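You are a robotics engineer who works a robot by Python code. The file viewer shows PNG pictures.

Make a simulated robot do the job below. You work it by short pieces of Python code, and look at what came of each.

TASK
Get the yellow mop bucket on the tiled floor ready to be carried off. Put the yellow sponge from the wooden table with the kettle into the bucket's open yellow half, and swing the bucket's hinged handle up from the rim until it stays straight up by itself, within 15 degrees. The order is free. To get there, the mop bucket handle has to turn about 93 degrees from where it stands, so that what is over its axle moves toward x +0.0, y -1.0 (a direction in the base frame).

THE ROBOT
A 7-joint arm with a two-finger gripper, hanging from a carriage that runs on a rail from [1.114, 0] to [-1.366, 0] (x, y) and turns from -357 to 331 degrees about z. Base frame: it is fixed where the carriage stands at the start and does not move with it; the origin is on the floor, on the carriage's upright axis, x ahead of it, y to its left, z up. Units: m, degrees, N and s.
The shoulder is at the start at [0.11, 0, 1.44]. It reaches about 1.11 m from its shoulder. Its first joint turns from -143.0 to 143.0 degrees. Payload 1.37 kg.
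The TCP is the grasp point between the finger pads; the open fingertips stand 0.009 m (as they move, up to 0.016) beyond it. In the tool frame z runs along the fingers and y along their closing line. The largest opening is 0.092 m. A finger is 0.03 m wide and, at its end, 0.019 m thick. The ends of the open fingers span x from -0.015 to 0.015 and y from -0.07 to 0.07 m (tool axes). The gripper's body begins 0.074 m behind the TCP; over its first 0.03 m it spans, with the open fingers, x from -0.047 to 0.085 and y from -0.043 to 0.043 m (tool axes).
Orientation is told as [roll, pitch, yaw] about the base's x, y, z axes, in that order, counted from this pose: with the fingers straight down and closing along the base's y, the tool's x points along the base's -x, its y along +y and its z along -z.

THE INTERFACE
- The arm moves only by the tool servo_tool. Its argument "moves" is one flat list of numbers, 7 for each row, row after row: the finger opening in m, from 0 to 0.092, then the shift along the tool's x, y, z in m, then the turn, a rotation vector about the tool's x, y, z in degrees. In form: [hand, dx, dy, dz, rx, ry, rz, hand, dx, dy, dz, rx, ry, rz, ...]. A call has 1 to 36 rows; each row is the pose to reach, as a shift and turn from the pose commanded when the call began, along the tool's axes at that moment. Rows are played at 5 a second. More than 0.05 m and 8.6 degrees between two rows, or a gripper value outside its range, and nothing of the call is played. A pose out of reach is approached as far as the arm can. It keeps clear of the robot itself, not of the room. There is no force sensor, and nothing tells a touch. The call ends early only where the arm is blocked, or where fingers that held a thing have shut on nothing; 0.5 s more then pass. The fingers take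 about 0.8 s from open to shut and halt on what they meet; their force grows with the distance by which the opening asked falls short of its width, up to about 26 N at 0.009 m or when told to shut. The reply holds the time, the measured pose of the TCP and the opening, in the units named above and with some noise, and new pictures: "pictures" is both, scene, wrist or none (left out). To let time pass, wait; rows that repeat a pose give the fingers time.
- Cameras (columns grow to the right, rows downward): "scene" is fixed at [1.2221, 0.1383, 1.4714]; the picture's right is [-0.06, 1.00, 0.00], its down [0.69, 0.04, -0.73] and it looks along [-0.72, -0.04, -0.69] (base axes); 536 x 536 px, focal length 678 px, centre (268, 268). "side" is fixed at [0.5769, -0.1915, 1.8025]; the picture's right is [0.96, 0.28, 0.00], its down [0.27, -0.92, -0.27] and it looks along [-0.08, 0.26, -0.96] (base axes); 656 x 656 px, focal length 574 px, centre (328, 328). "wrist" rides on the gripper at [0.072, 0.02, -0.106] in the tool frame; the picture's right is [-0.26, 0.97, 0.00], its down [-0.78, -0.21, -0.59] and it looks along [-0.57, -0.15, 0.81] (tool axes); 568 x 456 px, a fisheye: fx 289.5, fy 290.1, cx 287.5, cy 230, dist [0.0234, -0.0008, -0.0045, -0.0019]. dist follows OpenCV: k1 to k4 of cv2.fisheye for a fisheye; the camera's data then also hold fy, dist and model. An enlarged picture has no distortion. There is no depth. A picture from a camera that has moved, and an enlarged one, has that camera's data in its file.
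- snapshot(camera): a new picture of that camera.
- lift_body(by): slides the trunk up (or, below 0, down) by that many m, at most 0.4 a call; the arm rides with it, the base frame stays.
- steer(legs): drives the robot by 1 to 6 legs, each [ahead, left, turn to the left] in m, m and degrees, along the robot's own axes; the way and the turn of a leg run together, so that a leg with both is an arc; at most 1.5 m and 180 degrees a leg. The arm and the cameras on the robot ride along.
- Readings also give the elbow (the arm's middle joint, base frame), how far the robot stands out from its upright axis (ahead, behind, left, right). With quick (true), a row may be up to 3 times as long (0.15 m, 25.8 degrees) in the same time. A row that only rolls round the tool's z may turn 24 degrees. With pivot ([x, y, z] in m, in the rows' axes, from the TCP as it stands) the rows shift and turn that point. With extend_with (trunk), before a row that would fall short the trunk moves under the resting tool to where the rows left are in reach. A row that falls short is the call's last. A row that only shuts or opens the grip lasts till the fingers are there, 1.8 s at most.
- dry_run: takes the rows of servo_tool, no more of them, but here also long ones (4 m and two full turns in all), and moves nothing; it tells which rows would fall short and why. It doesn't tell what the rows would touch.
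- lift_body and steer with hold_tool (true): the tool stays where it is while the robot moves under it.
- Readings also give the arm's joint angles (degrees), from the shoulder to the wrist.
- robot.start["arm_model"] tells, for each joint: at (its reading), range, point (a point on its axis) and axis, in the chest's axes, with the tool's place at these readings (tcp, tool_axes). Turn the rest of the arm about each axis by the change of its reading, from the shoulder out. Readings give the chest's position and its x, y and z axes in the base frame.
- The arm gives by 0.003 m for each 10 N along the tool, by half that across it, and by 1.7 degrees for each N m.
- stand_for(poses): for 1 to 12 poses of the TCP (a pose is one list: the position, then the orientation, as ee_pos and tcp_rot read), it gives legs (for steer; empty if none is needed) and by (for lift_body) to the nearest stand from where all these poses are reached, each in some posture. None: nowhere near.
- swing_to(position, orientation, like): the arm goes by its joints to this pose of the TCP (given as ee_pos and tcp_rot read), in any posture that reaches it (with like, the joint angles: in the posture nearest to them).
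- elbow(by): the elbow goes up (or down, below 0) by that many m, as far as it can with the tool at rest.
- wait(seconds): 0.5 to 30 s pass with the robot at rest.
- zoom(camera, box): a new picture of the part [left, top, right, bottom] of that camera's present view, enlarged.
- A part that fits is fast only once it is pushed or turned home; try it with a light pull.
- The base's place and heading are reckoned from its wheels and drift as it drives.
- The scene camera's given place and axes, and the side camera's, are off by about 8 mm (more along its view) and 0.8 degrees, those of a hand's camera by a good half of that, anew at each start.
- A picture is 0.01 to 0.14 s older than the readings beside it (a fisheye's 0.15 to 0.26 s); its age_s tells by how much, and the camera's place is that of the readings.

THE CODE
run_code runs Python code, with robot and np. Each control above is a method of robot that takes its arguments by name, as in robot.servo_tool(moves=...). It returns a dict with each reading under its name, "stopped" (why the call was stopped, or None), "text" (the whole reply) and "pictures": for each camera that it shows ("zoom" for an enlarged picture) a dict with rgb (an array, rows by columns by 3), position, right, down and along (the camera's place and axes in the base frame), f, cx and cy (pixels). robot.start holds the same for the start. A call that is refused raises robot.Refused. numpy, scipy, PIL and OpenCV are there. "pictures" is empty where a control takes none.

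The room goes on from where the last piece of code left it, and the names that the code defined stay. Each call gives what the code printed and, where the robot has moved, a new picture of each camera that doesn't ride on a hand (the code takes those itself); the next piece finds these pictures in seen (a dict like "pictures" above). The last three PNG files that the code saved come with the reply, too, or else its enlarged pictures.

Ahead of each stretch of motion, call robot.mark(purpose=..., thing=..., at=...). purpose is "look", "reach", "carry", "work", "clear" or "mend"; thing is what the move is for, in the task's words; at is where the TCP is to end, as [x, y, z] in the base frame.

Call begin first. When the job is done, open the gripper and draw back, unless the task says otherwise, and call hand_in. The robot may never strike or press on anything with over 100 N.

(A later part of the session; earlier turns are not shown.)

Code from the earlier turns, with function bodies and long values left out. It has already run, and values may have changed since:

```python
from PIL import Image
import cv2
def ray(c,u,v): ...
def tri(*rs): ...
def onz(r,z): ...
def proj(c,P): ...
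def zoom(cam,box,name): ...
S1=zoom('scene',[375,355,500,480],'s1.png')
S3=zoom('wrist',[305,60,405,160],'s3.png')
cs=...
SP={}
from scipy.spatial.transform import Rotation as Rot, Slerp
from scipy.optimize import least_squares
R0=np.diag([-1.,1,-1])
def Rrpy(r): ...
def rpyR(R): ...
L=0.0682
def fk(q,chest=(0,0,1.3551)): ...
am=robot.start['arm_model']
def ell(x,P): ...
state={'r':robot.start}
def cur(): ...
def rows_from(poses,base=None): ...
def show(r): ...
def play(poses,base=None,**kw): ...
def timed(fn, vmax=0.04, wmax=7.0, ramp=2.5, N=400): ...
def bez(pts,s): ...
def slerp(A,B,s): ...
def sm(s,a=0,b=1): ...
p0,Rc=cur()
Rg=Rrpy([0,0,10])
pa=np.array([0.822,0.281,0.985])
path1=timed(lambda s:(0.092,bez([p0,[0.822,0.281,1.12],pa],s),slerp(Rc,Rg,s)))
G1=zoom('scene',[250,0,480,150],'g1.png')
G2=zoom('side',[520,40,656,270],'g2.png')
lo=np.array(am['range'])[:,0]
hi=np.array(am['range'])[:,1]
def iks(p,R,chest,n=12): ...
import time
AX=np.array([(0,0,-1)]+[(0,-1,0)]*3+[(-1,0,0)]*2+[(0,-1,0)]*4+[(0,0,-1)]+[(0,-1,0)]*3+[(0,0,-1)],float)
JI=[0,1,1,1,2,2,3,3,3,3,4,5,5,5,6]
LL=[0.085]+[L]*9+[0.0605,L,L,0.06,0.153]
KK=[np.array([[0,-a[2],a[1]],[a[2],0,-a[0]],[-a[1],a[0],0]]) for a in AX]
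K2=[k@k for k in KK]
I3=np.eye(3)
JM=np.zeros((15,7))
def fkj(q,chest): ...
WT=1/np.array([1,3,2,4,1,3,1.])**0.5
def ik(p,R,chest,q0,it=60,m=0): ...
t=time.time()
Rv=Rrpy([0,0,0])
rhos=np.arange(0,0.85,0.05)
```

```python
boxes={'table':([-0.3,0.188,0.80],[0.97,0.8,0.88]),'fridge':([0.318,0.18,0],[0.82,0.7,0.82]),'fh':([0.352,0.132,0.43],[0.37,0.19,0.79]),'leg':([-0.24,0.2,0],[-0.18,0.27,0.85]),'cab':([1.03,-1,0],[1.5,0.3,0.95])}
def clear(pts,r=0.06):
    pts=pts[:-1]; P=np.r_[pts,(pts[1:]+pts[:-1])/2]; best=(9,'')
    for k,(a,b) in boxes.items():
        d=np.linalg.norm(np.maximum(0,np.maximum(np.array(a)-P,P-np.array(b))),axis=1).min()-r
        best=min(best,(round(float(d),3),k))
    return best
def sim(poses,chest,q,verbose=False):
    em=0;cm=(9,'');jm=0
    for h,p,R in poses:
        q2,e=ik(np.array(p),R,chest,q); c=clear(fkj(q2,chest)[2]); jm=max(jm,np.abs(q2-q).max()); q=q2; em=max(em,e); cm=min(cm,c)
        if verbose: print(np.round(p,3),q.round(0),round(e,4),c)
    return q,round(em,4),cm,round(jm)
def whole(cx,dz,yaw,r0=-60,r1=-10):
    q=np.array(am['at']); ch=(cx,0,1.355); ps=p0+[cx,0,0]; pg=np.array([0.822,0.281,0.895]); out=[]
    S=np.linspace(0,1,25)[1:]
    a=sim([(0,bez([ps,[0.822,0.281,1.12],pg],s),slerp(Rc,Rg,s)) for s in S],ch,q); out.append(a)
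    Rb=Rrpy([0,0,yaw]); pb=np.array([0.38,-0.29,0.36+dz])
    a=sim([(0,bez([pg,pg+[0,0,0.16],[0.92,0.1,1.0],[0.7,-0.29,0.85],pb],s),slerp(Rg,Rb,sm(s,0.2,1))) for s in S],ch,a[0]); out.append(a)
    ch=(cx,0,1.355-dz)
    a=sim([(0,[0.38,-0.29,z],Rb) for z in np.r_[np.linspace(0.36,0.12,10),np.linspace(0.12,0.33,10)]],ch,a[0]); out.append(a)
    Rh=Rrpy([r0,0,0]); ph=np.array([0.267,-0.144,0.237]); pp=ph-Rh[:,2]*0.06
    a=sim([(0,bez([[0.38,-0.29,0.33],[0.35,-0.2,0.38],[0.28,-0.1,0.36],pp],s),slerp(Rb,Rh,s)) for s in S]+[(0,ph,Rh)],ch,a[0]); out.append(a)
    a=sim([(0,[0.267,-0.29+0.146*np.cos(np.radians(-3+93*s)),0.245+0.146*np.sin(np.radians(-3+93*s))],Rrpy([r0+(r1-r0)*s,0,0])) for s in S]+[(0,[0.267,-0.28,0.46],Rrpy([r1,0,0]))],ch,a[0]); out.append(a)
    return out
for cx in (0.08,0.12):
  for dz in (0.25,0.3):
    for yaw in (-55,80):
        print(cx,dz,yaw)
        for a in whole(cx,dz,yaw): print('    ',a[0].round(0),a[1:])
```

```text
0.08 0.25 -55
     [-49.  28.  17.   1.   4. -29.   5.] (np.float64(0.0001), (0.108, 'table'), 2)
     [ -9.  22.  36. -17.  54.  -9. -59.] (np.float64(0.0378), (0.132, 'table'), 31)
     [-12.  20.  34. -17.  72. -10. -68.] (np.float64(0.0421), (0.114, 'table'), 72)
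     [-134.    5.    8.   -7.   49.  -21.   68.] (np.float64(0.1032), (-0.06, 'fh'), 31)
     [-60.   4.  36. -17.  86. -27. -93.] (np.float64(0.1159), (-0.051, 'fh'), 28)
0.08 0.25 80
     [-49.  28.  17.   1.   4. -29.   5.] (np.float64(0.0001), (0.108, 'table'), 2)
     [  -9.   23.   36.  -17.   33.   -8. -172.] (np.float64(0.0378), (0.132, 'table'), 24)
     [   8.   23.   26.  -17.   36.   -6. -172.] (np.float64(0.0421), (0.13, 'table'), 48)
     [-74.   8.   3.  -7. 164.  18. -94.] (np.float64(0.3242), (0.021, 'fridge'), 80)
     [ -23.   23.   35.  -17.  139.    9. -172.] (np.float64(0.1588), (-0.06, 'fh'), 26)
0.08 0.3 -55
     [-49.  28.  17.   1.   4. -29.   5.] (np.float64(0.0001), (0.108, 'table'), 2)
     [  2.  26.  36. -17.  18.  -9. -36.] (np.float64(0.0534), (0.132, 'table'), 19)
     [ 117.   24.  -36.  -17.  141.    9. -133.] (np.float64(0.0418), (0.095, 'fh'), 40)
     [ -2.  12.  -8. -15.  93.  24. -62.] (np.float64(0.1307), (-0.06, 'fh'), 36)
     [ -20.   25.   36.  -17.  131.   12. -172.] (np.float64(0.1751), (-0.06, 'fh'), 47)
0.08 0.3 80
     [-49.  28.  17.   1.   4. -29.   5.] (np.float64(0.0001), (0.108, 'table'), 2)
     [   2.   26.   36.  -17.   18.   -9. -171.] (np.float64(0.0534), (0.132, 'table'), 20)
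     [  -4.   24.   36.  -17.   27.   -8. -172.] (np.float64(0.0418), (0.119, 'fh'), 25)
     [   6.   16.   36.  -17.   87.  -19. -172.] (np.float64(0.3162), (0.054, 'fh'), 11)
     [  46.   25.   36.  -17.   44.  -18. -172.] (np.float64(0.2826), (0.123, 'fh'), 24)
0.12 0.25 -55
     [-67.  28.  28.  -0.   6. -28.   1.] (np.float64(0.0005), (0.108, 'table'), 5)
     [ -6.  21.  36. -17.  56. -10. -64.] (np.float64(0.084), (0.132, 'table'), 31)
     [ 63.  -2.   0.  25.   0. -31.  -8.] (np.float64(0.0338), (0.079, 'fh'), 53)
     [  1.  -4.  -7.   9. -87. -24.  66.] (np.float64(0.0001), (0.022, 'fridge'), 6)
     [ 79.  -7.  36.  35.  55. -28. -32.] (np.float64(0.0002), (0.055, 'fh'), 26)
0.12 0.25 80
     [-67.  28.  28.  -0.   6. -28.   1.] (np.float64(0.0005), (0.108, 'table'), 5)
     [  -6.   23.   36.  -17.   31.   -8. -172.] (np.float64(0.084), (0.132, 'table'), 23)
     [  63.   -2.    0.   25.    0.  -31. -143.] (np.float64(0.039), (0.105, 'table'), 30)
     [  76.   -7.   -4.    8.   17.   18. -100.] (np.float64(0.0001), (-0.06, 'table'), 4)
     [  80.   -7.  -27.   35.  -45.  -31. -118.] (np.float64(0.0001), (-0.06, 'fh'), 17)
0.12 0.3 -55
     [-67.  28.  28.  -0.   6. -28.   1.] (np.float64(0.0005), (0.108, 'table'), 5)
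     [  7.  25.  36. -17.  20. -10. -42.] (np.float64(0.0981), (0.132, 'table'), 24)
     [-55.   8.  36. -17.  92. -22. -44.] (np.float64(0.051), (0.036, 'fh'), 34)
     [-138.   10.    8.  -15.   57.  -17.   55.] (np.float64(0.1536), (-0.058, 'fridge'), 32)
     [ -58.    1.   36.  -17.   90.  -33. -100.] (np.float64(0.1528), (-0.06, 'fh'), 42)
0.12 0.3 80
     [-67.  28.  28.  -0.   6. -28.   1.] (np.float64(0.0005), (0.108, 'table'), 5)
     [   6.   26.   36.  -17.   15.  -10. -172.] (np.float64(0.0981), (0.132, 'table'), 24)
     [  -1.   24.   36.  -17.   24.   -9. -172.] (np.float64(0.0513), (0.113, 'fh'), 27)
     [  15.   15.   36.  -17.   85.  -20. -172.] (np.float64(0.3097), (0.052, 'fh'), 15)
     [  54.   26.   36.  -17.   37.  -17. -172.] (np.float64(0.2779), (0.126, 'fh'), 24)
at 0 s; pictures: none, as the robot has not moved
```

```python
from scipy.optimize import minimize
mid=(lo+hi)/2; half=(hi-lo)/2
def ikc(p,R,chest,q0,it=25):
    # IK, then drift toward mid-range in the null space
    p=np.array(p,float); q,n=ik(p,R,chest,q0)
    for i in range(it):
        J=fkj(q,chest)[3]; v=np.linalg.svd(J)[2][-1]
        g=(((q-mid)/half)**5/half)@v
        st=-np.clip(g*600,-3,3)
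        if abs(st)<0.05: break
        q2,n2=ik(p,R,chest,q+v*st)
        if n2>max(n,3e-4)+1e-5 or (((q2-mid)/half)**6).sum()>(((q-mid)/half)**6).sum(): break
        q,n=q2,n2
    return q,n
def arc(s,r0,r1,yaw=0):
    th=np.radians(-3+93*s); return (0,np.array([0.267,-0.29+0.146*np.cos(th),0.245+0.146*np.sin(th)]),Rrpy([r0+(r1-r0)*s,0,yaw]))
t=time.time()
for cx in (-0.2,-0.1,0.0,0.09):
  for cz in (0.955,1.0,1.05,1.1):
    ch=(cx,0,cz)
    qb,e=ikc([0.38,-0.29,0.12],Rrpy([0,0,-55]),ch,[50,-5,0,20,0,-20,0]); qa,e2=ikc([0.38,-0.29,0.34],Rrpy([0,0,-55]),ch,qb)
    print(cx,cz,'bucket',qb.round(0),round(e,3),qa.round(0),round(e2,3))
    for r1 in (-15,):
        q=np.array([60,0,0,30,0,-35,-60.]); res=[]
        for s in np.linspace(1,0,13):
            _,p,R=arc(s,-60,r1); q,e=ikc(p,R,ch,q); res.append((q,e,clear(fkj(q,ch)[2]),np.abs((q-mid)/half).max()))
        print('     ',r1,[res[i][0].round(0) for i in (12,6,0)],round(max(r[1] for r in res),3),min(r[2] for r in res),round(max(r[3] for r in res),2))
print(time.time()-t)
```

```text
-0.2 0.955 bucket [ 32.  14.  -0.   4.  -0. -18.  23.] 0.039 [ 32.  10.  -0.  20.  -0. -37.  23.] 0.0
      -15 [array([ 13.,   2., -14.,  14., -92., -27.,  24.]), array([ 18.,  -1., -22.,  27., -77., -27., -30.]), array([ 43.,   3., -25.,  28., -62., -33., -64.])] 0.0 (0.063, 'fridge') 0.85
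-0.2 1.0 bucket [ 32.  12.  -0.   5.  -0. -17.  23.] 0.074 [ 32.  11.  -0.  17.  -0. -33.  23.] 0.0
      -15 [array([ 13.,   5., -12.,   9., -88., -27.,  37.]), array([ 23.,  -1., -21.,  24., -75., -25., -23.]), array([ 38.,   3., -13.,  28., -40., -35., -52.])] 0.0 (0.063, 'fridge') 0.9
-0.2 1.05 bucket [32. 19. -0. -8. -0. -5. 23.] 0.099 [ 32.  26.  -0. -12.  -0. -10.  23.] 0.0
      -15 [array([-12.,  11.,  -2.,   0., -64., -24.,  58.]), array([ 27.,  -1., -19.,  21., -73., -23., -16.]), array([ 38.,   2.,  -9.,  26., -31., -33., -45.])] 0.006 (0.061, 'fh') 0.84
-0.2 1.1 bucket [32. 18. -0. -9. -0. -3. 23.] 0.135 [ 32.  22.  -0.  -6.  -0. -14.  23.] 0.0
      -15 [array([ -8.,   8.,  -2.,   3., -66., -23.,  55.]), array([ 28.,   0., -15.,  18., -70., -22.,  -6.]), array([ 38.,   3.,  -7.,  23., -26., -30., -40.])] 0.039 (0.067, 'fh') 0.76
-0.1 0.955 bucket [ 47.  10.  -4.   8.  -9. -21.  17.] 0.0 [ 57.   5. -23.  24. -47. -36.  -6.] 0.0
      -15 [array([ 11.,  -4., -15.,  19., -96., -25.,  20.]), array([ 10.,  -6., -23.,  32., -74., -26., -35.]), array([ 42.,  -0., -27.,  33., -64., -33., -80.])] 0.0 (0.061, 'fridge') 0.91
-0.1 1.0 bucket [ 38.  12.  -0.   3.  -0. -15.  17.] 0.019 [ 38.   5.  -0.  24.  -0. -37.  17.] 0.0
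      -15 [array([ 12.,  -2., -13.,  15., -94., -25.,  30.]), array([ 17.,  -6., -21.,  29., -72., -24., -30.]), array([ 41.,  -2., -11.,  32., -35., -36., -61.])] 0.0 (0.061, 'fridge') 0.92
-0.1 1.05 bucket [38. 17. -0. -7. -0. -6. 17.] 0.056 [ 85.  25. -30. -14. -24. -10.  50.] 0.0
      -15 [array([ 14.,   1., -11.,   9., -93., -25.,  46.]), array([ 26.,  -6., -19.,  26., -71., -21., -24.]), array([ 43.,  -2.,  -8.,  30., -26., -34., -54.])] 0.0 (0.047, 'table') 0.86
-0.1 1.1 bucket [ 38.   9.  -0.   4.  -0. -13.  17.] 0.106 [ 38.   6.  -0.  17.  -0. -29.  17.] 0.0
      -15 [array([-16.,   8.,  -2.,  -0., -64., -23.,  68.]), array([ 33.,  -6., -17.,  23., -72., -19., -17.]), array([ 44.,  -2.,  -6.,  27., -21., -31., -49.])] 0.009 (0.033, 'table') 0.78
0.0 0.955 bucket [ 50.   4.  -2.  16.  -4. -25.   6.] 0.0 [ 61.   1. -27.  28. -58. -35. -25.] 0.0
      -15 [array([  7.,  -9., -16.,  22., -97., -24.,  22.]), array([ -2., -11., -23.,  36., -69., -26., -33.]), array([  48.,   -2.,  -36.,   37.,  -71.,  -29., -103.])] 0.019 (0.03, 'fh') 1.0
0.0 1.0 bucket [ 51.   6.  -2.  10.  -3. -20.   7.] 0.0 [ 50.   1.  -6.  28. -13. -38.  -0.] 0.0
      -15 [array([ 12.,  -7., -13.,  18., -97., -24.,  31.]), array([ 13., -11., -22.,  33., -66., -22., -33.]), array([ 51.,  -6.,  -4.,  36., -18., -37., -63.])] 0.0 (0.052, 'table') 0.97
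0.0 1.05 bucket [47. 13. -0. -3. -0. -9.  8.] 0.018 [101.  26. -36. -17. -26.  -8.  50.] 0.01
      -15 [array([ 15.,  -5., -11.,  13., -98., -24.,  43.]), array([ 30., -11., -20.,  29., -64., -18., -34.]), array([ 53.,  -6.,  -2.,  33., -13., -34., -60.])] 0.0 (0.006, 'table') 0.87
0.0 1.1 bucket [ 47.   8.  -0.   4.  -0. -12.   8.] 0.069 [ 47.   2.  -0.  22.  -0. -31.   8.] 0.0
      -15 [array([ 16.,   0.,  -9.,   5., -98., -24.,  63.]), array([ 45., -11., -18.,  26., -65., -14., -32.]), array([ 54.,  -6.,  -1.,  30., -11., -30., -57.])] 0.0 (-0.021, 'table') 0.78
0.09 0.955 bucket [ 54.   0.   2.  19.   4. -26.  -0.] 0.0 [ 51.  -1.  28.  32.  60. -35.  35.] 0.0
      -15 [array([  1., -12., -16.,  24., -95., -24.,  27.]), array([ -9., -15., -36.,  37., -77., -18., -32.]), array([  64.,   -3.,  -36.,   37.,  -70.,  -30., -118.])] 0.049 (-0.032, 'fh') 1.0
0.09 1.0 bucket [ 54.   2.   2.  15.   4. -22.  -1.] 0.0 [ 51.  -2.  19.  30.  40. -36.  24.] 0.0
      -15 [array([  14.,  -11.,  -13.,   20., -100.,  -22.,   35.]), array([ 15., -16., -22.,  35., -58., -19., -36.]), array([  66.,   -6.,  -33.,   37.,  -55.,  -29., -117.])] 0.017 (-0.034, 'fh') 1.0
0.09 1.05 bucket [ 54.   7.   2.   6.   4. -15.  -3.] 0.0 [ 54.  -2.   6.  28.  12. -36.   6.] 0.0
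      -15 [array([106., -13.,  -3.,  15., -25.,  12., -84.]), array([ 47., -15., -17.,  31., -45., -14., -53.]), array([ 72.,  -8.,   4.,  35.,   2., -33., -67.])] 0.0 (-0.058, 'table') 0.94
0.09 1.1 bucket [ 58.   7.   0.   4.   0. -11.  -3.] 0.04 [ 58.  -2.   0.  25.   0. -32.  -3.] 0.0
      -15 [array([102.,  -8.,  -3.,   8., -13.,  17., -93.]), array([ 57., -14., -11.,  28., -43., -12., -47.]), array([ 70.,  -8.,   5.,  32.,   3., -30., -64.])] 0.0 (-0.06, 'table') 0.82
2.3729679584503174
at 0 s; pictures: none, as the robot has not moved
```

```python
robot.mark(purpose='reach',thing='yellow sponge',at=[0.822,0.281,0.896])
r=robot.steer(legs=[[0.085,0,0]]); state['r']=r; show(r); print(r['robot x, y, heading'])
p0,Rc=cur(); pa=np.array([0.822,0.280,0.975])
path1=timed(lambda s:(0.092,bez([p0,[0.825,0.28,1.10],pa],s),slerp(Rc,Rg,s)))
d=robot.dry_run(moves=rows_from(path1+[(0.092,[0.822,0.281,0.895],Rg)])); print(d)
if 'would fall short: row' not in d['text']:
    r=play(path1,pictures='wrist'); W1=r['pictures']['wrist']; Image.fromarray(W1['rgb']).save('w1.png')
```

```text
{'stopped': None, 'time_s': 1.3, 'ee_pos': [0.8613, 0.1815, 1.2148], 'tcp_rot': [0.0, 0.0, 0.0], 'width': 0.0917, 'joint angles': [-37.7, 37.3, 14.2, 2.0, -11.6, -39.0, 5.7], 'elbow': [0.6407, 0.1588, 1.4406], 'chest position': [0.0849, 0.0003, 1.3546], 'trunk travel left (down, up)': [-0.432, 0.149]}
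[0.0823, -0.002, 0.4]
{'stopped': None, 'text': 'every row is in reach', 'every row is in reach': '', 'pictures': {}}
{'stopped': None, 'time_s': 3.6, 'ee_pos': [0.823, 0.2802, 0.9754], 'tcp_rot': [0.1, 0.0, 10.1], 'width': 0.0917, 'joint angles': [-57.5, 31.4, 22.8, -0.9, -3.0, -29.8, 1.9], 'elbow': [0.6038, 0.2316, 1.283], 'chest position': [0.0853, 0.0003, 1.3546], 'trunk travel left (down, up)': [-0.432, 0.149]}
at 4 s; pictures: scene, side, w1.png
```

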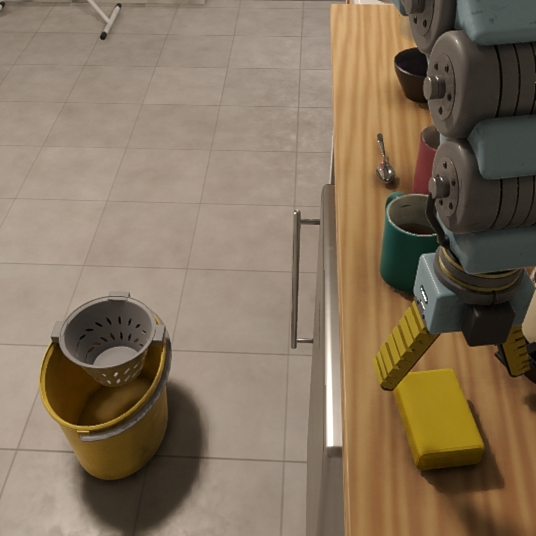

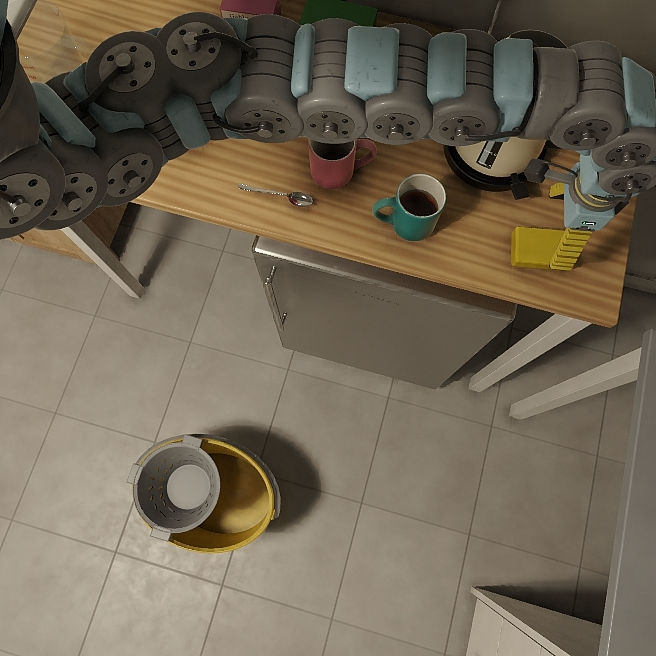

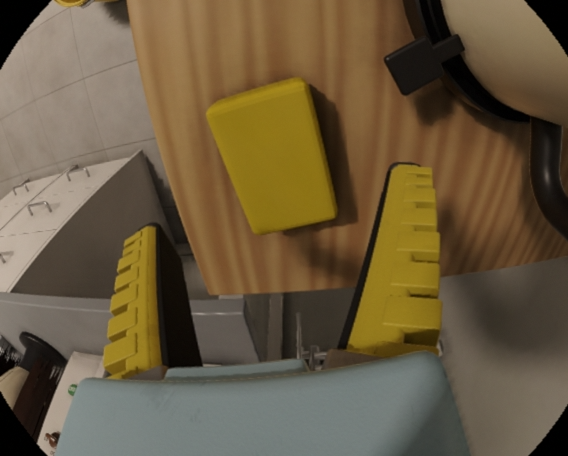

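```python
S4=zoom('wrist',[180,65,365,250],'s4.png')
G3=zoom('scene',[356,190,536,400],'g3.png')
G4=zoom('side',[506,130,656,280],'g4.png')
print({a:b for a,b in S4.items() if a!='rgb'})
print(proj(S4,np.array(list(SP.values()))))
```

```text
{'position': array([0.7493, 0.2858, 1.082 ]), 'right': array([0.0887, 0.9961, 0.0022]), 'down': array([ 0.8058, -0.073 ,  0.5876]), 'along': array([ 0.5855, -0.0504, -0.8091]), 'f': 766.3, 'cx': 333.3, 'cy': 511.8, 'age_s': 0.242}
[[147.5049 166.4973]
 [428.932   88.4211]
 [493.2715 468.7436]
 [281.3937 512.3559]]
at 4 s; pictures: s4.png, g3.png, g4.png
```

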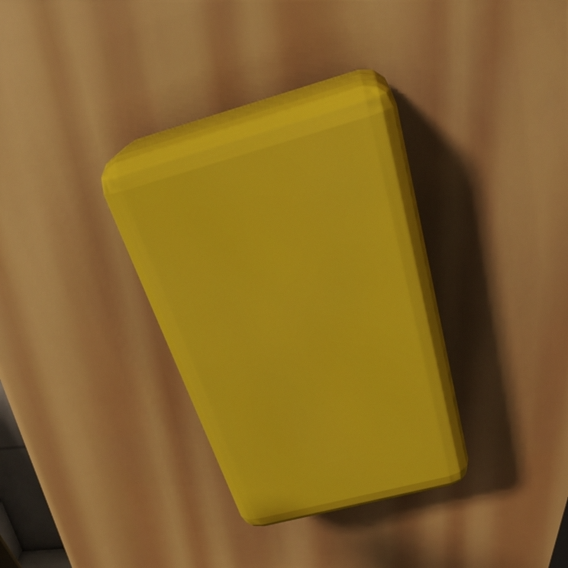

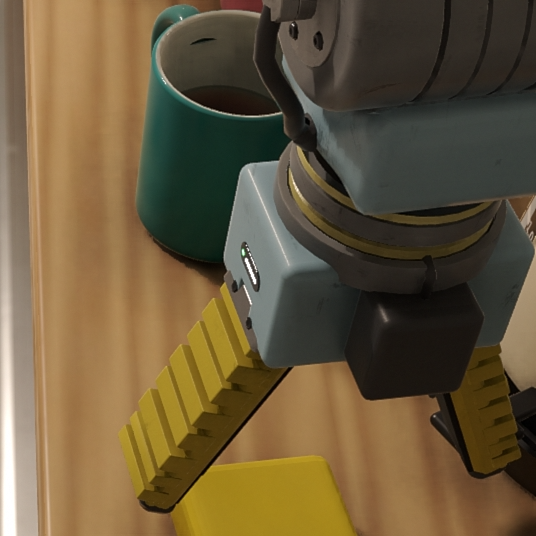

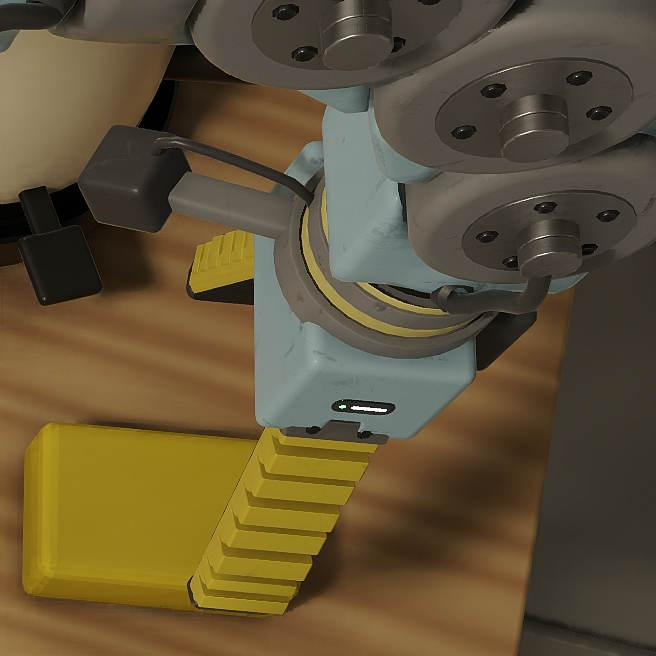

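```python
c4={'A':(112,190),'B':(388,106),'C':(460,474),'D':(254,519)}
for k in c4:
    print(k,tri(ray(S3,*cs[k][2]),ray(S4,*c4[k])),onz(ray(S4,*c4[k]),0.908),tri(ray(S1,*cs[k][0]),ray(S4,*c4[k])))
p,R=cur()
tips=np.array([p+R@[x,y,0.009] for x,y in ((0.013,-0.052),(-0.013,-0.052),(0.013,0.052),(-0.013,0.052))])
print('scene',proj(G3,tips)); print('side',proj(G4,tips)); print('wrist',proj(W1,tips))
pS=np.array(robot.start['ee_pos']);RS=Rrpy([0,0,0])
tips0=np.array([pS+RS@[x,y,0.009] for x,y in ((0.013,-0.052),(-0.013,-0.052),(0.013,0.052),(-0.013,0.052))])
print('scene0',proj(G1,tips0)); print('side0',proj(G2,tips0))
F1=zoom('wrist',[90,120,450,400],'f1.png'); print(proj(F1,tips))
```

```text
A (array([0.7852, 0.2353, 0.9083]), [0.0005, 0.0005]) [0.7858 0.2352 0.908 ] (array([0.7863, 0.2425, 0.9158]), [0.0054, 0.0054])
B (array([0.7749, 0.2949, 0.9098]), [0.0002, 0.0002]) [0.7749 0.295  0.908 ] (array([0.7756, 0.2998, 0.9127]), [0.0052, 0.0052])
C (array([0.8643, 0.3099, 0.9101]), [0.0001, 0.0001]) [0.8657 0.3103 0.908 ] (array([0.8651, 0.3152, 0.9112]), [0.0053, 0.0053])
D (array([0.8742, 0.2525, 0.9095]), [0.0004, 0.0004]) [0.8757 0.2524 0.908 ] (array([0.8749, 0.2581, 0.9114]), [0.0052, 0.0052])
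scene [[152.53   451.8598]
 [170.4619 509.3264]
 [425.2917 424.7343]
 [451.121  480.564 ]]
side [[201.0247 597.8599]
 [274.4215 605.0454]
 [201.3564 334.9316]
 [272.5409 341.6888]]
wrist [[181.0307 215.3737]
 [202.5058 254.1218]
 [393.9765 164.1565]
 [397.4729 211.7001]]
scene0 [[ 93.4881 248.3444]
 [ 90.8942 290.9411]
 [414.9017 257.4411]
 [424.5832 300.745 ]]
side0 [[404.4142 603.3632]
 [470.2248 620.4656]
 [447.5014 377.3504]
 [510.7792 393.1004]]
[[188.1064 209.1814]
 [216.4441 257.0121]
 [456.086  144.0376]
 [458.7422 204.5266]]
at 4 s; pictures: f1.png
```

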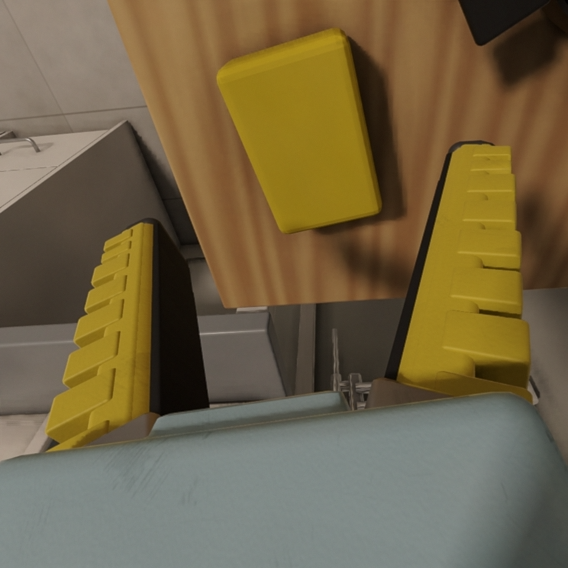

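```python
p0,Rc=cur(); pg=np.array([0.823,0.2805,0.896])
path=timed(lambda s:(0.092-0.006*s,p0+(pg-p0)*s,Rg),vmax=0.03,ramp=2)+[(0.052,pg,Rg)]
r=play(path,pictures='wrist'); W2=r['pictures']['wrist']; Image.fromarray(W2['rgb']).save('w2.png')
G5=zoom('scene',[366,330,536,500],'g5.png')
```

```text
{'stopped': None, 'time_s': 5.5, 'ee_pos': [0.8226, 0.2808, 0.8961], 'tcp_rot': [-0.2, -0.2, 10.2], 'width': 0.0541, 'joint angles': [-51.0, 29.0, 18.3, -1.6, 1.7, -27.0, 4.1], 'elbow': [0.6174, 0.2259, 1.2305], 'chest position': [0.0853, 0.0003, 1.3546], 'trunk travel left (down, up)': [-0.432, 0.149]}
at 6 s; pictures: scene, side, w2.png, g5.png
```

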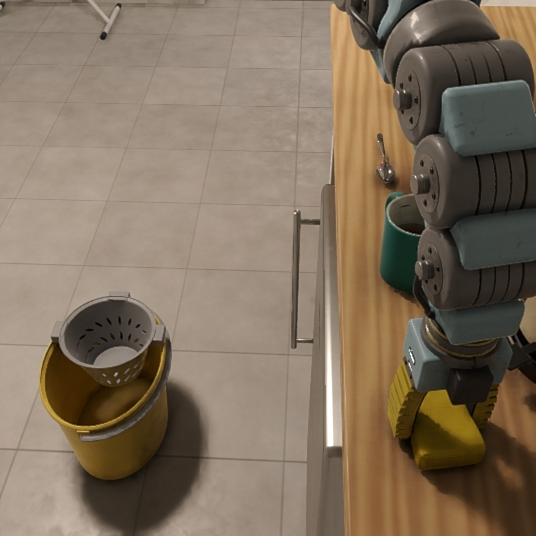

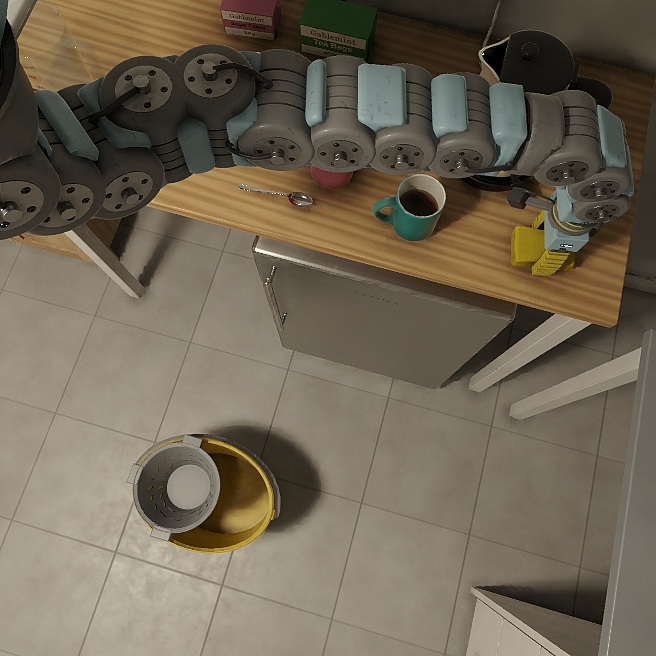

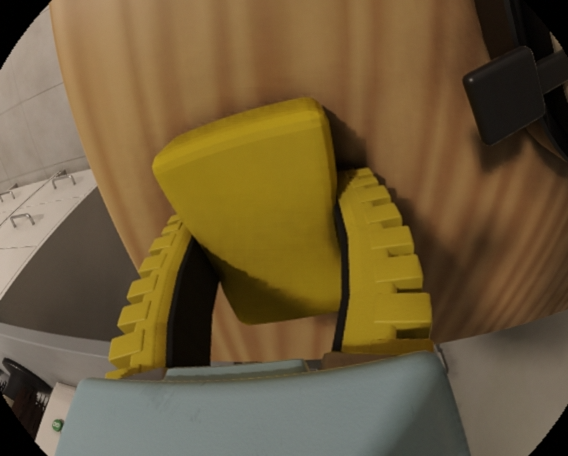

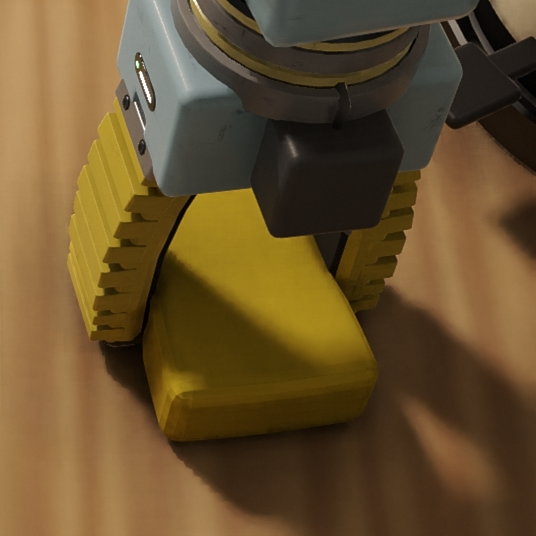

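```python
def toolpts(fy=0.055):
    P=[]
    for sx in (-1,1):
        for sy in (-1,1):
            for z in (-0.008,0.012): P.append([sx*0.044,sy*0.027,z,0.005])
            for z in np.linspace(-0.06,0.01,5): P.append([sx*0.015,sy*min(fy,0.046+(z+0.06)*0.3),z,0.0])
            for z in (-0.078,-0.1,-0.118): P.append([sx*0.022,sy*0.039,z,0.004])
        for z in (-0.08,-0.11): P.append([-0.043,sx*0.013,z,0.004]); P.append([0,sx*0.043,z,0])
        P.append([sx*0.049,0,0,0]); P.append([0,sx*fy,-0.02,0])
    P+=[[0.077,0.021,-0.115,0.02],[0,0,-0.135,0.036],[0,0,-0.185,0.048],[0,0,-0.225,0.065]]
    return np.array(P)
BC=np.array([0.267,-0.291])
def bclear(p,R,TP):
    P=p+TP[:,:3]@R.T; z=P[:,2]; zc=np.minimum(z,0.26)
    a=np.interp(zc,[0.01,0.258],[0.158,0.177]); b=np.interp(zc,[0.01,0.258],[0.11,0.129])
    u=P[:,0]-BC[0]; v=P[:,1]-BC[1]; k=np.hypot(u/a,v/b); g=np.hypot(u/a**2,v/b**2)/k
    d=(1-k)/g; d1=np.where(z>0.26,np.hypot(np.maximum(d,0),z-0.26),d)
    rw=np.interp(np.clip(z,0.155,0.285),[0.155,0.272,0.276,0.285],[0.063,0.103,0.114,0.114]); d=np.hypot(P[:,0]-0.204,v)-rw
    dz=np.maximum(0,np.maximum(z-0.285,0.155-z)); d2=np.where(dz>0,np.hypot(np.maximum(d,0),dz),d)
    return (np.minimum(d1,d2)-TP[:,3]).min()
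TP=toolpts(0.057)
for yaw in (-100,-90,-70,-55,-40,-25,-10,10,30,45,60,75,90):
    R=Rrpy([0,0,yaw]); o=[]
    for zl in (0.125,0.2):
        f=lambda x:-min(bclear(np.array([x[0]+x[2]*(0.3-z),x[1],z]),R,TP) for z in np.arange(0.3,zl-0.001,-0.008))
        s=minimize(f,[0.378,-0.29,-0.01],method='Nelder-Mead',options={'xatol':3e-4,'fatol':1e-4,'initial_simplex':[[0.378,-0.29,0],[0.372,-0.29,0],[0.378,-0.30,0],[0.378,-0.29,-0.03]]}); o+=[s.x.round(3),round(-s.fun,4)]
    print(yaw,*o)
```

```text
-100 [ 0.385 -0.304 -0.158] 0.0026 [ 0.384 -0.297 -0.08 ] 0.0041
-90 [ 0.386 -0.298 -0.16 ] 0.0037 [ 0.383 -0.291 -0.078] 0.0051
-70 [ 0.383 -0.304 -0.084] 0.0044 [ 0.383 -0.305 -0.084] 0.0045
-55 [ 0.383 -0.296 -0.078] 0.0065 [ 0.382 -0.296 -0.081] 0.0079
-40 [ 0.383 -0.286 -0.085] 0.0068 [ 0.384 -0.288 -0.107] 0.007
-25 [ 0.39  -0.278 -0.079] -0.0023 [ 0.383 -0.308 -0.103] 0.0073
-10 [ 0.399 -0.276 -0.081] -0.0117 [ 0.382 -0.297 -0.089] 0.0105
10 [ 0.41  -0.282 -0.078] -0.017 [ 0.382 -0.285 -0.088] 0.0105
30 [ 0.39  -0.309  0.007] -0.0177 [ 0.383 -0.285 -0.079] 0.0064
45 [ 0.4   -0.295 -0.081] -0.0101 [ 0.384 -0.291 -0.112] 0.0076
60 [ 0.384 -0.309 -0.087] -0.0001 [ 0.383 -0.283 -0.083] 0.0067
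75 [ 0.384 -0.284 -0.077] 0.0037 [ 0.383 -0.282 -0.077] 0.0037
90 [ 0.384 -0.291 -0.088] 0.005 [ 0.383 -0.291 -0.078] 0.0051
at 6 s; pictures: none, as the robot has not moved
```

```python
p0,Rc=cur(); Rb=Rrpy([0,0,-50]); off=np.array([0.175,0,0.4]); pb=np.array([0.383,-0.292,0.35]); HS=0.051
carry=timed(lambda s:(0.052,bez([p0,p0+[0,-0.01,0.13],[0.90,0.10,0.96],[0.78,-0.25,0.80],pb+off],s),slerp(Rc,Rb,sm(s,0.1,1))),vmax=0.047)
print(len(carry)); print(np.array([c[1] for c in carry]))
print(robot.dry_run(moves=rows_from(carry))['text'])
Rh=Rrpy([-60,0,0]); ph=np.array([0.267,-0.144,0.237]); pp=ph-Rh[:,2]*0.06
rest=[(0.052,np.array([0.37,-0.292,0.125])+off,Rb),(0.052,np.array([0.383,-0.292,0.32])+off,Rb),(0.052,np.array([0.33,-0.17,0.34])+off,slerp(Rb,Rh,0.5)),(0.052,pp+off,Rh)]+[(0.052,arc(s,-60,-15)[1]+off,arc(s,-60,-15)[2]) for s in np.linspace(0,1,6)]
print(robot.dry_run(moves=rows_from(carry+rest))['text'])
q=np.array(state['r']['joint angles'])
for h,p,R in carry+rest:
    q,e=ikc(p,R,(0.0853,0,1.3546),q,it=2); print(q.round(0),round(e,4))
```

```text
18
[[ 0.8232  0.2778  0.9145]
 [ 0.8283  0.2586  0.9453]
 [ 0.8355  0.2155  0.9592]
 [ 0.838   0.1692  0.956 ]
 [ 0.8364  0.1237  0.946 ]
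 [ 0.8313  0.0794  0.9326]
 [ 0.8231  0.0361  0.9172]
 [ 0.812  -0.006   0.9007]
 [ 0.7981 -0.047   0.8834]
 [ 0.7812 -0.0866  0.8656]
 [ 0.7614 -0.1248  0.8477]
 [ 0.7385 -0.1612  0.8298]
 [ 0.7121 -0.1953  0.8121]
 [ 0.682  -0.2265  0.795 ]
 [ 0.6478 -0.2537  0.7789]
 [ 0.6093 -0.2755  0.7643]
 [ 0.5757 -0.2879  0.7543]
 [ 0.558  -0.292   0.75  ]]
every row is in reach
every row is in reach
[-54.  29.  20.  -1.   1. -28.   3.] 0.0001
[-56.  30.  23.  -1.  -0. -29.   0.] 0.0001
[-57.  30.  26.  -0.  -1. -30.  -1.] 0.0001
[-57.  30.  29.   0.  -0. -30.  -1.] 0.0
[-57.  30.  31.  -0.   1. -30.   0.] 0.0
[-57.  29.  33.  -0.   2. -29.   1.] 0.0
[-56.  29.  35.  -1.   3. -28.   1.] 0.0
[-52.  31.  36.  -4.  -4. -25.   2.] 0.0002
[-45.  34.  36.  -8. -14. -21.   6.] 0.0002
[-39.  36.  36. -10. -20. -19.   9.] 0.0001
[-33.  36.  36. -12. -23. -17.  11.] 0.0
[-27.  36.  36. -13. -26. -15.  13.] 0.0001
[-21.  36.  36. -15. -28. -14.  14.] 0.0001
[-15.  36.  36. -16. -31. -12.  16.] 0.0001
[-10.  36.  36. -17. -33. -11.  16.] 0.0021
[ -7.  35.  36. -17. -29. -11.  11.] 0.0092
[ -4.  34.  36. -17. -27. -11.   6.] 0.0168
[ -3.  34.  36. -17. -25. -11.   4.] 0.0214
[20. 20. 10. -9. 24. -9. -8.] 0.0
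[ -5.  32.  36. -17. -16.  -9.  -2.] 0.0099
[-49.  28.  36. -17. -56. -13.  57.] 0.0589
[-124.   13.   29.  -17.   16.  -17.   38.] 0.0007
[-116.   11.   24.  -17.   20.  -14.   38.] 0.0001
[-109.   13.   31.  -17.   11.  -15.   30.] 0.0358
[-107.   13.   36.  -17.   12.  -15.   18.] 0.0679
[-117.    7.   36.  -17.   44.  -21.   -8.] 0.0999
[-113.    1.   36.  -17.   68.  -27.  -34.] 0.1141
[-100.   -3.   36.  -17.   88.  -32.  -57.] 0.1025
at 6 s; pictures: scene, side
```

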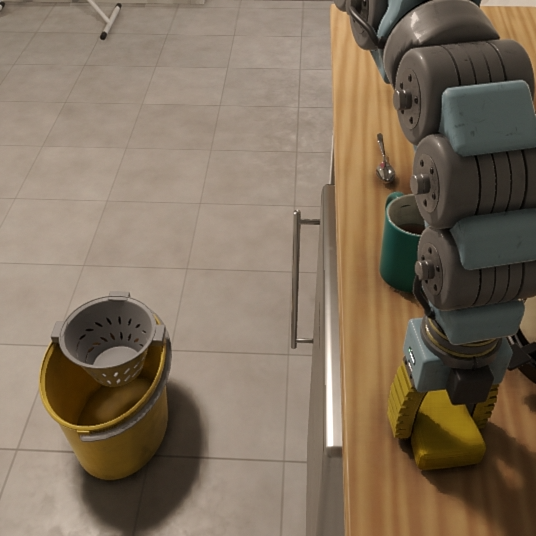

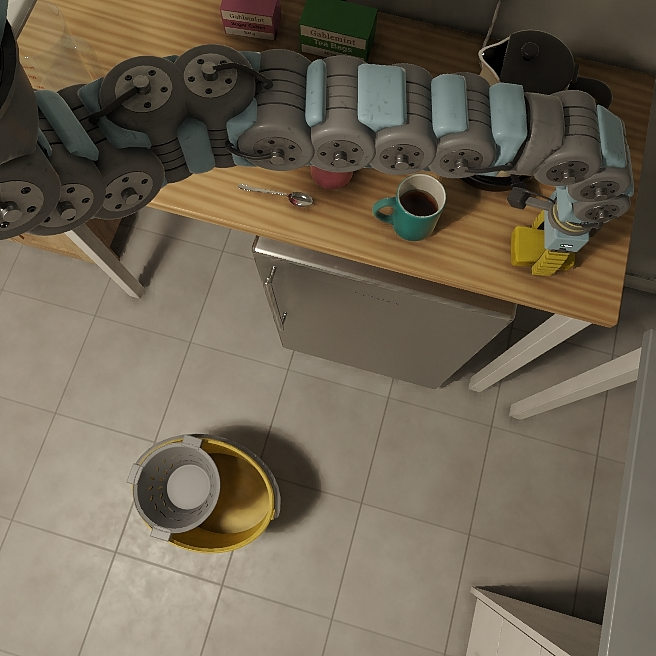

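```python
robot.mark(purpose='carry',thing='yellow sponge',at=[0.37,-0.292,0.125])
r=play(carry,pictures='wrist'); W3=r['pictures']['wrist']; Image.fromarray(W3['rgb']).save('w3.png')
q=np.array(r['joint angles']); print(clear(fkj(q,(-0.09,0,0.955))[2])); print(fkj(q,(-0.09,0,0.955))[2])
print(proj(W3,[[0.08,-0.29,0.28],[0.47,-0.29,0.25],[0.267,-0.13,0.24],[0.267,-0.43,0.26]]))
```

```text
{'stopped': None, 'time_s': 14.2, 'ee_pos': [0.554, -0.2936, 0.7494], 'tcp_rot': [-0.4, 0.3, -50.1], 'width': 0.0541, 'joint angles': [63.8, 3.6, -29.3, 23.2, -59.4, -34.1, -16.1], 'elbow': [0.4654, -0.0835, 1.0174], 'chest position': [0.0853, 0.0004, 1.3551], 'trunk travel left (down, up)': [-0.432, 0.149]}
(0.132, 'table')
[[ 0.02    0.      1.04  ]
 [ 0.02    0.      0.955 ]
 [ 0.0219 -0.0038  0.8869]
 [ 0.0257 -0.0115  0.8193]
 [ 0.0313 -0.023   0.7523]
 [ 0.0662 -0.0182  0.6939]
 [ 0.1213  0.0015  0.659 ]
 [ 0.1837 -0.0041  0.6319]
 [ 0.2432 -0.034   0.6171]
 [ 0.2901 -0.0835  0.6169]
 [ 0.317  -0.1445  0.6314]
 [ 0.3408 -0.1986  0.6442]
 [ 0.3661 -0.2566  0.6188]
 [ 0.3812 -0.2917  0.5623]
 [ 0.3809 -0.2918  0.5023]
 [ 0.3801 -0.292   0.3493]]
[[ 83.5108  17.3863]
 [251.3098  64.8658]
 [190.8784 -36.3596]
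 [141.399   95.9887]]
at 14 s; pictures: scene, side, w3.png
```

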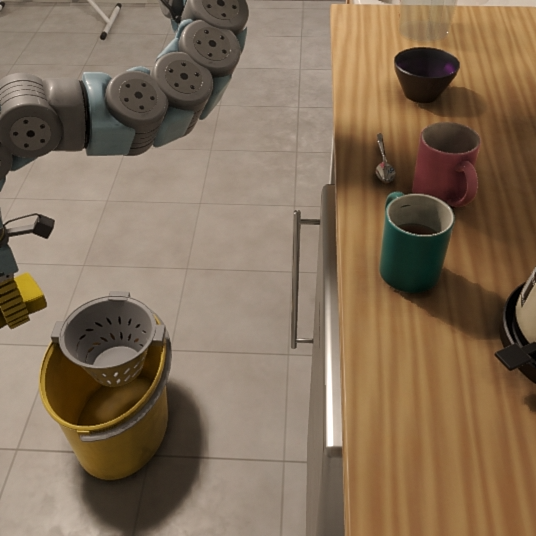

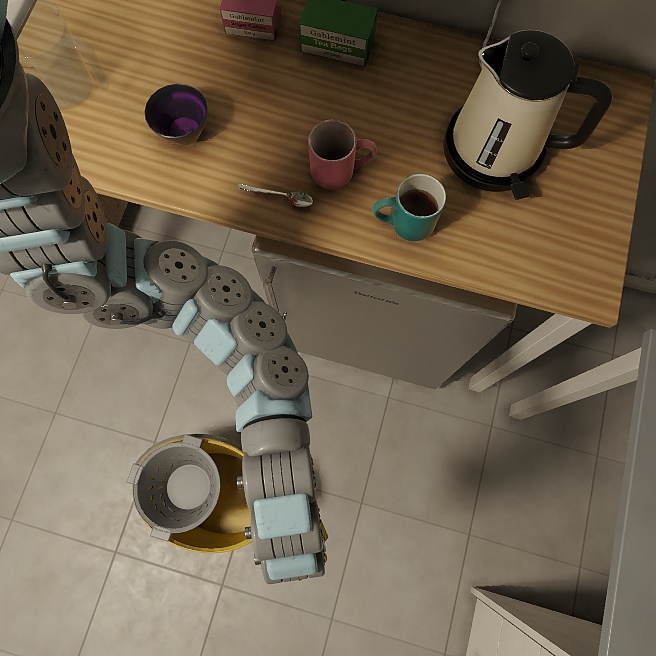

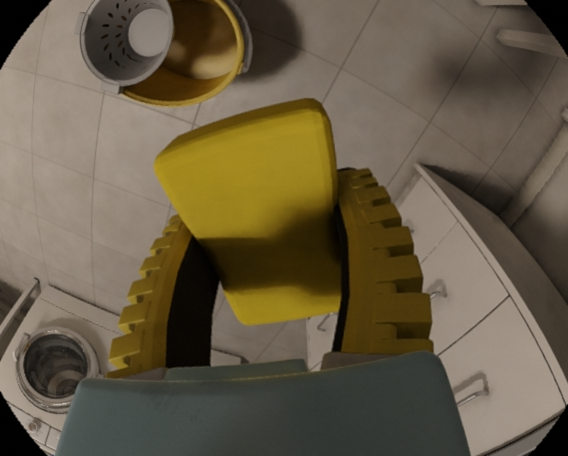

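```python
print(r['stands out'])
B1=zoom('wrist',[70,0,260,120],'b1.png')
r=robot.steer(legs=[[-0.172,0,0]]); show(r); print(r['stands out'],r['robot x, y, heading'])
r=robot.lift_body(by=-0.4); state['r']=r; show(r)
W4=robot.snapshot(camera='wrist')['pictures']['wrist']; Image.fromarray(W4['rgb']).save('w4.png')
B2=zoom('scene',[0,260,220,480],'b2.png')
```

```text
[0.532, 0.14, 0.104, 0.359]
{'stopped': None, 'time_s': 15.8, 'ee_pos': [0.3829, -0.2925, 0.7499], 'tcp_rot': [-0.1, 0.0, -50.2], 'width': 0.0541, 'joint angles': [63.9, 3.6, -29.3, 23.2, -59.2, -34.1, -16.3], 'elbow': [0.2919, -0.0833, 1.0166], 'chest position': [-0.0889, 0.0002, 1.3548], 'trunk travel left (down, up)': [-0.432, 0.149]}
[0.532, 0.14, 0.104, 0.359] [-0.0884, 0.001, -0.0]
{'stopped': None, 'time_s': 21.4, 'ee_pos': [0.382, -0.2928, 0.35], 'tcp_rot': [-0.1, 0.0, -50.2], 'width': 0.0541, 'joint angles': [63.8, 3.6, -29.2, 23.2, -59.0, -34.1, -16.2], 'elbow': [0.2907, -0.084, 0.6166], 'chest position': [-0.0893, 0.0003, 0.9558], 'trunk travel left (down, up)': [-0.032, 0.549]}
at 21 s; pictures: scene, side, b1.png, w4.png, b2.png
```

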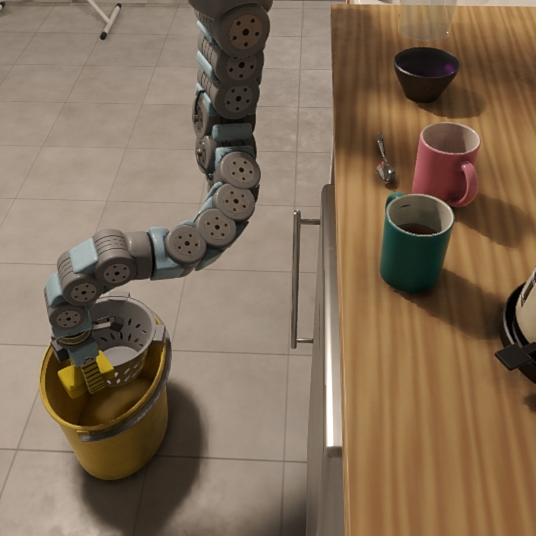

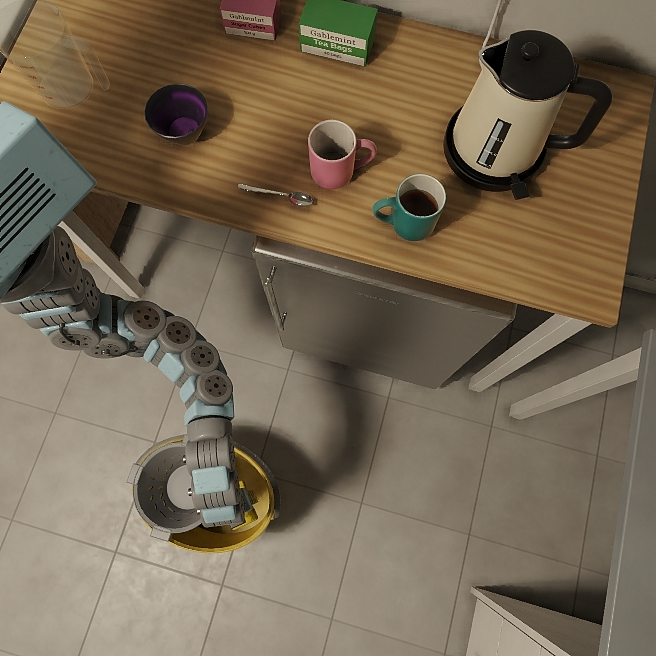

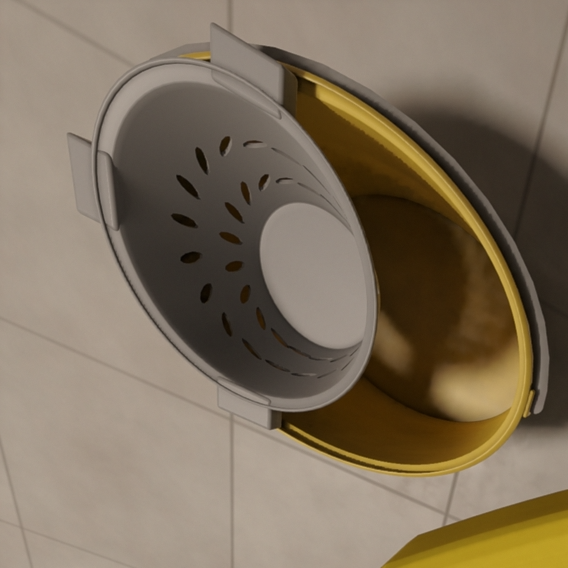

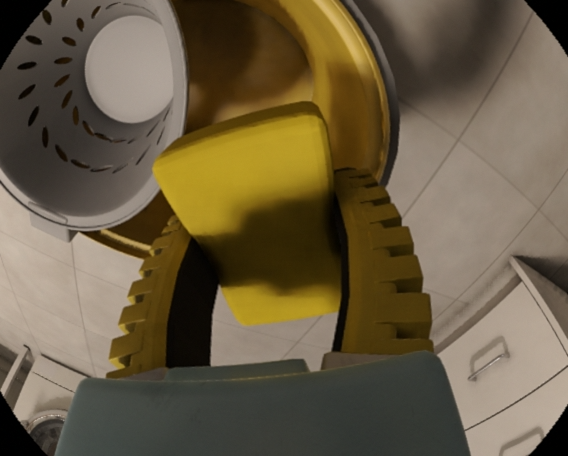

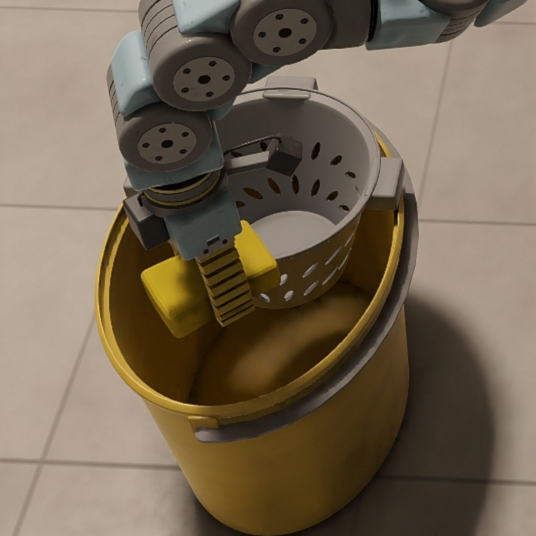

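```python
def overlay(c,sets,name,scale=1):
    im=cv2.resize(c['rgb'].copy(),None,fx=scale,fy=scale,interpolation=cv2.INTER_CUBIC)
    for P,col in sets:
        for u,v in proj(c,np.array(P)):
            if abs(u)<5000 and abs(v)<5000: cv2.circle(im,(int(round(u*scale)),int(round(v*scale))),2,col,-1)
    Image.fromarray(im).save(name)
tt=np.linspace(0,2*np.pi,72)
def ellp(cx,cy,a,b,z): return np.stack([cx+a*np.cos(tt),cy+b*np.sin(tt),z+0*tt],1)
p,R=cur()
spc=np.array([p+R@[x,y,z] for x in (-0.047,0.047) for y in (-0.03,0.03) for z in (-0.012,0.015)]+[p+R@[0.072,0.02,-0.106]])
sets=[(ellp(0.267,-0.291,0.188,0.14,0.258),(255,0,0)),(ellp(0.204,-0.291,0.113,0.113,0.283),(0,0,255)),(spc,(0,255,0))]
B3=zoom('side',[180,440,290,550],'tmp.png'); B4=zoom('scene',[35,300,145,445],'tmp.png')
overlay(B3,sets,'o1.png');overlay(B4,sets,'o2.png');overlay(W4,sets,'o3.png',2)
```

```text
at 21 s; pictures: o1.png, o2.png, o3.png
```

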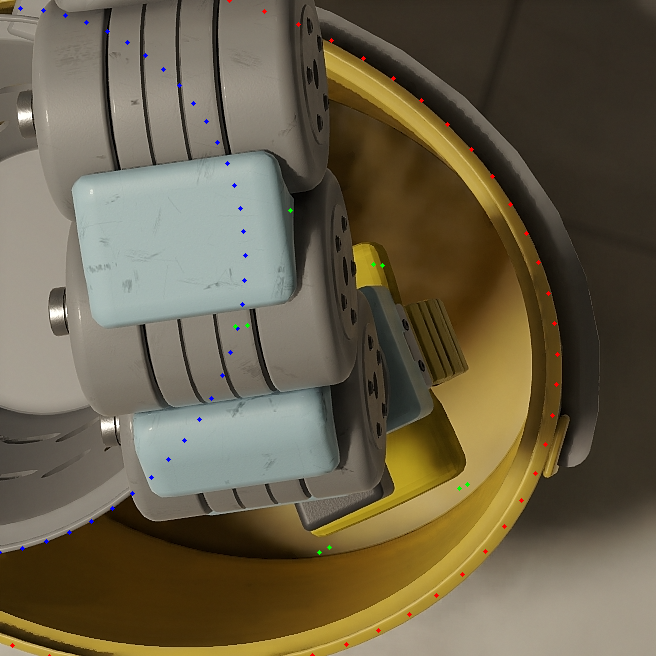

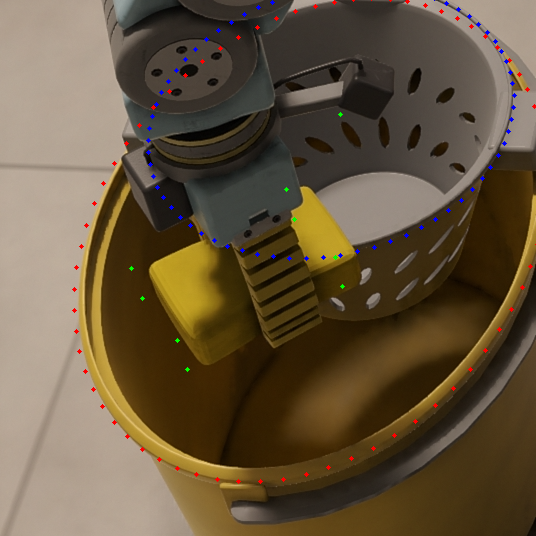

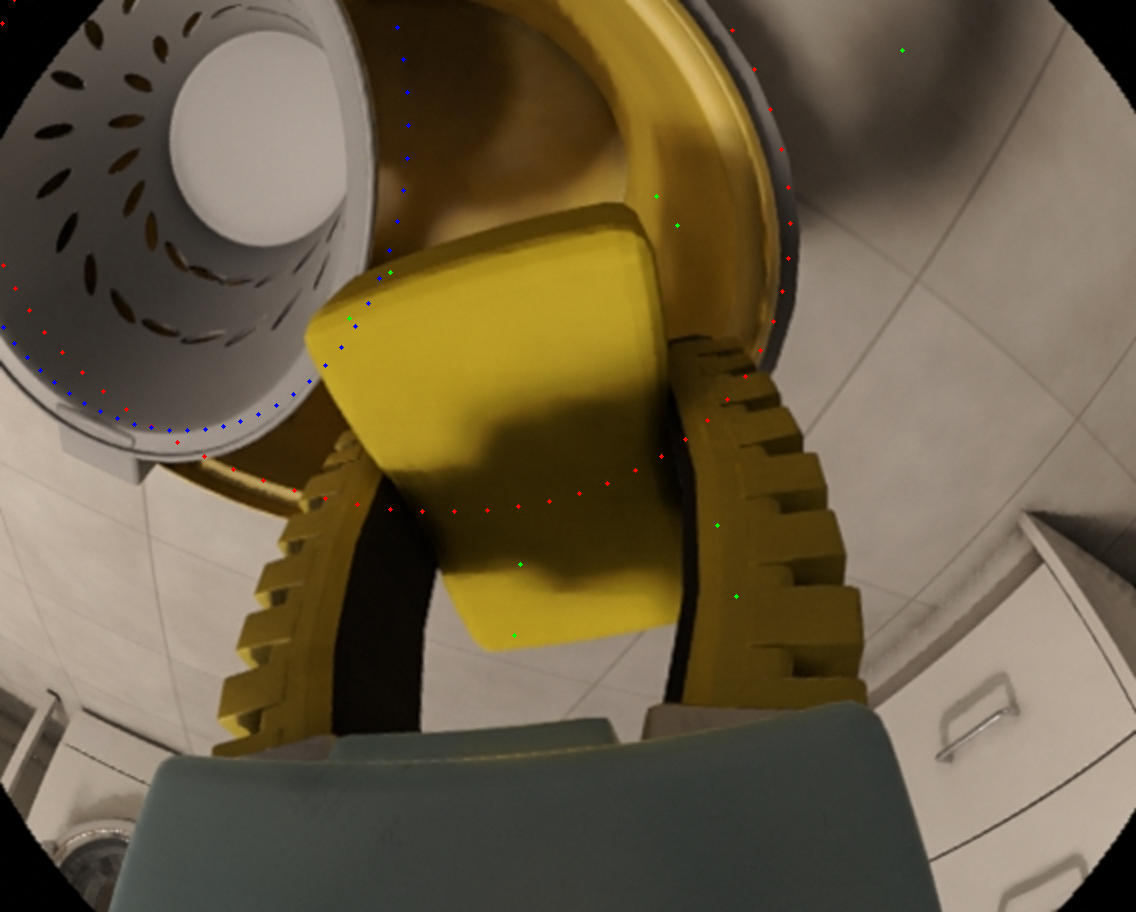

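```python
pW4,RW4=cur()
F2=zoom('wrist',[70,215,250,395],'f2.png')
F3=zoom('wrist',[280,190,470,380],'f3.png')
F4=zoom('wrist',[10,150,130,270],'f4.png')
```

```text
at 21 s; pictures: f2.png, f3.png, f4.png
```

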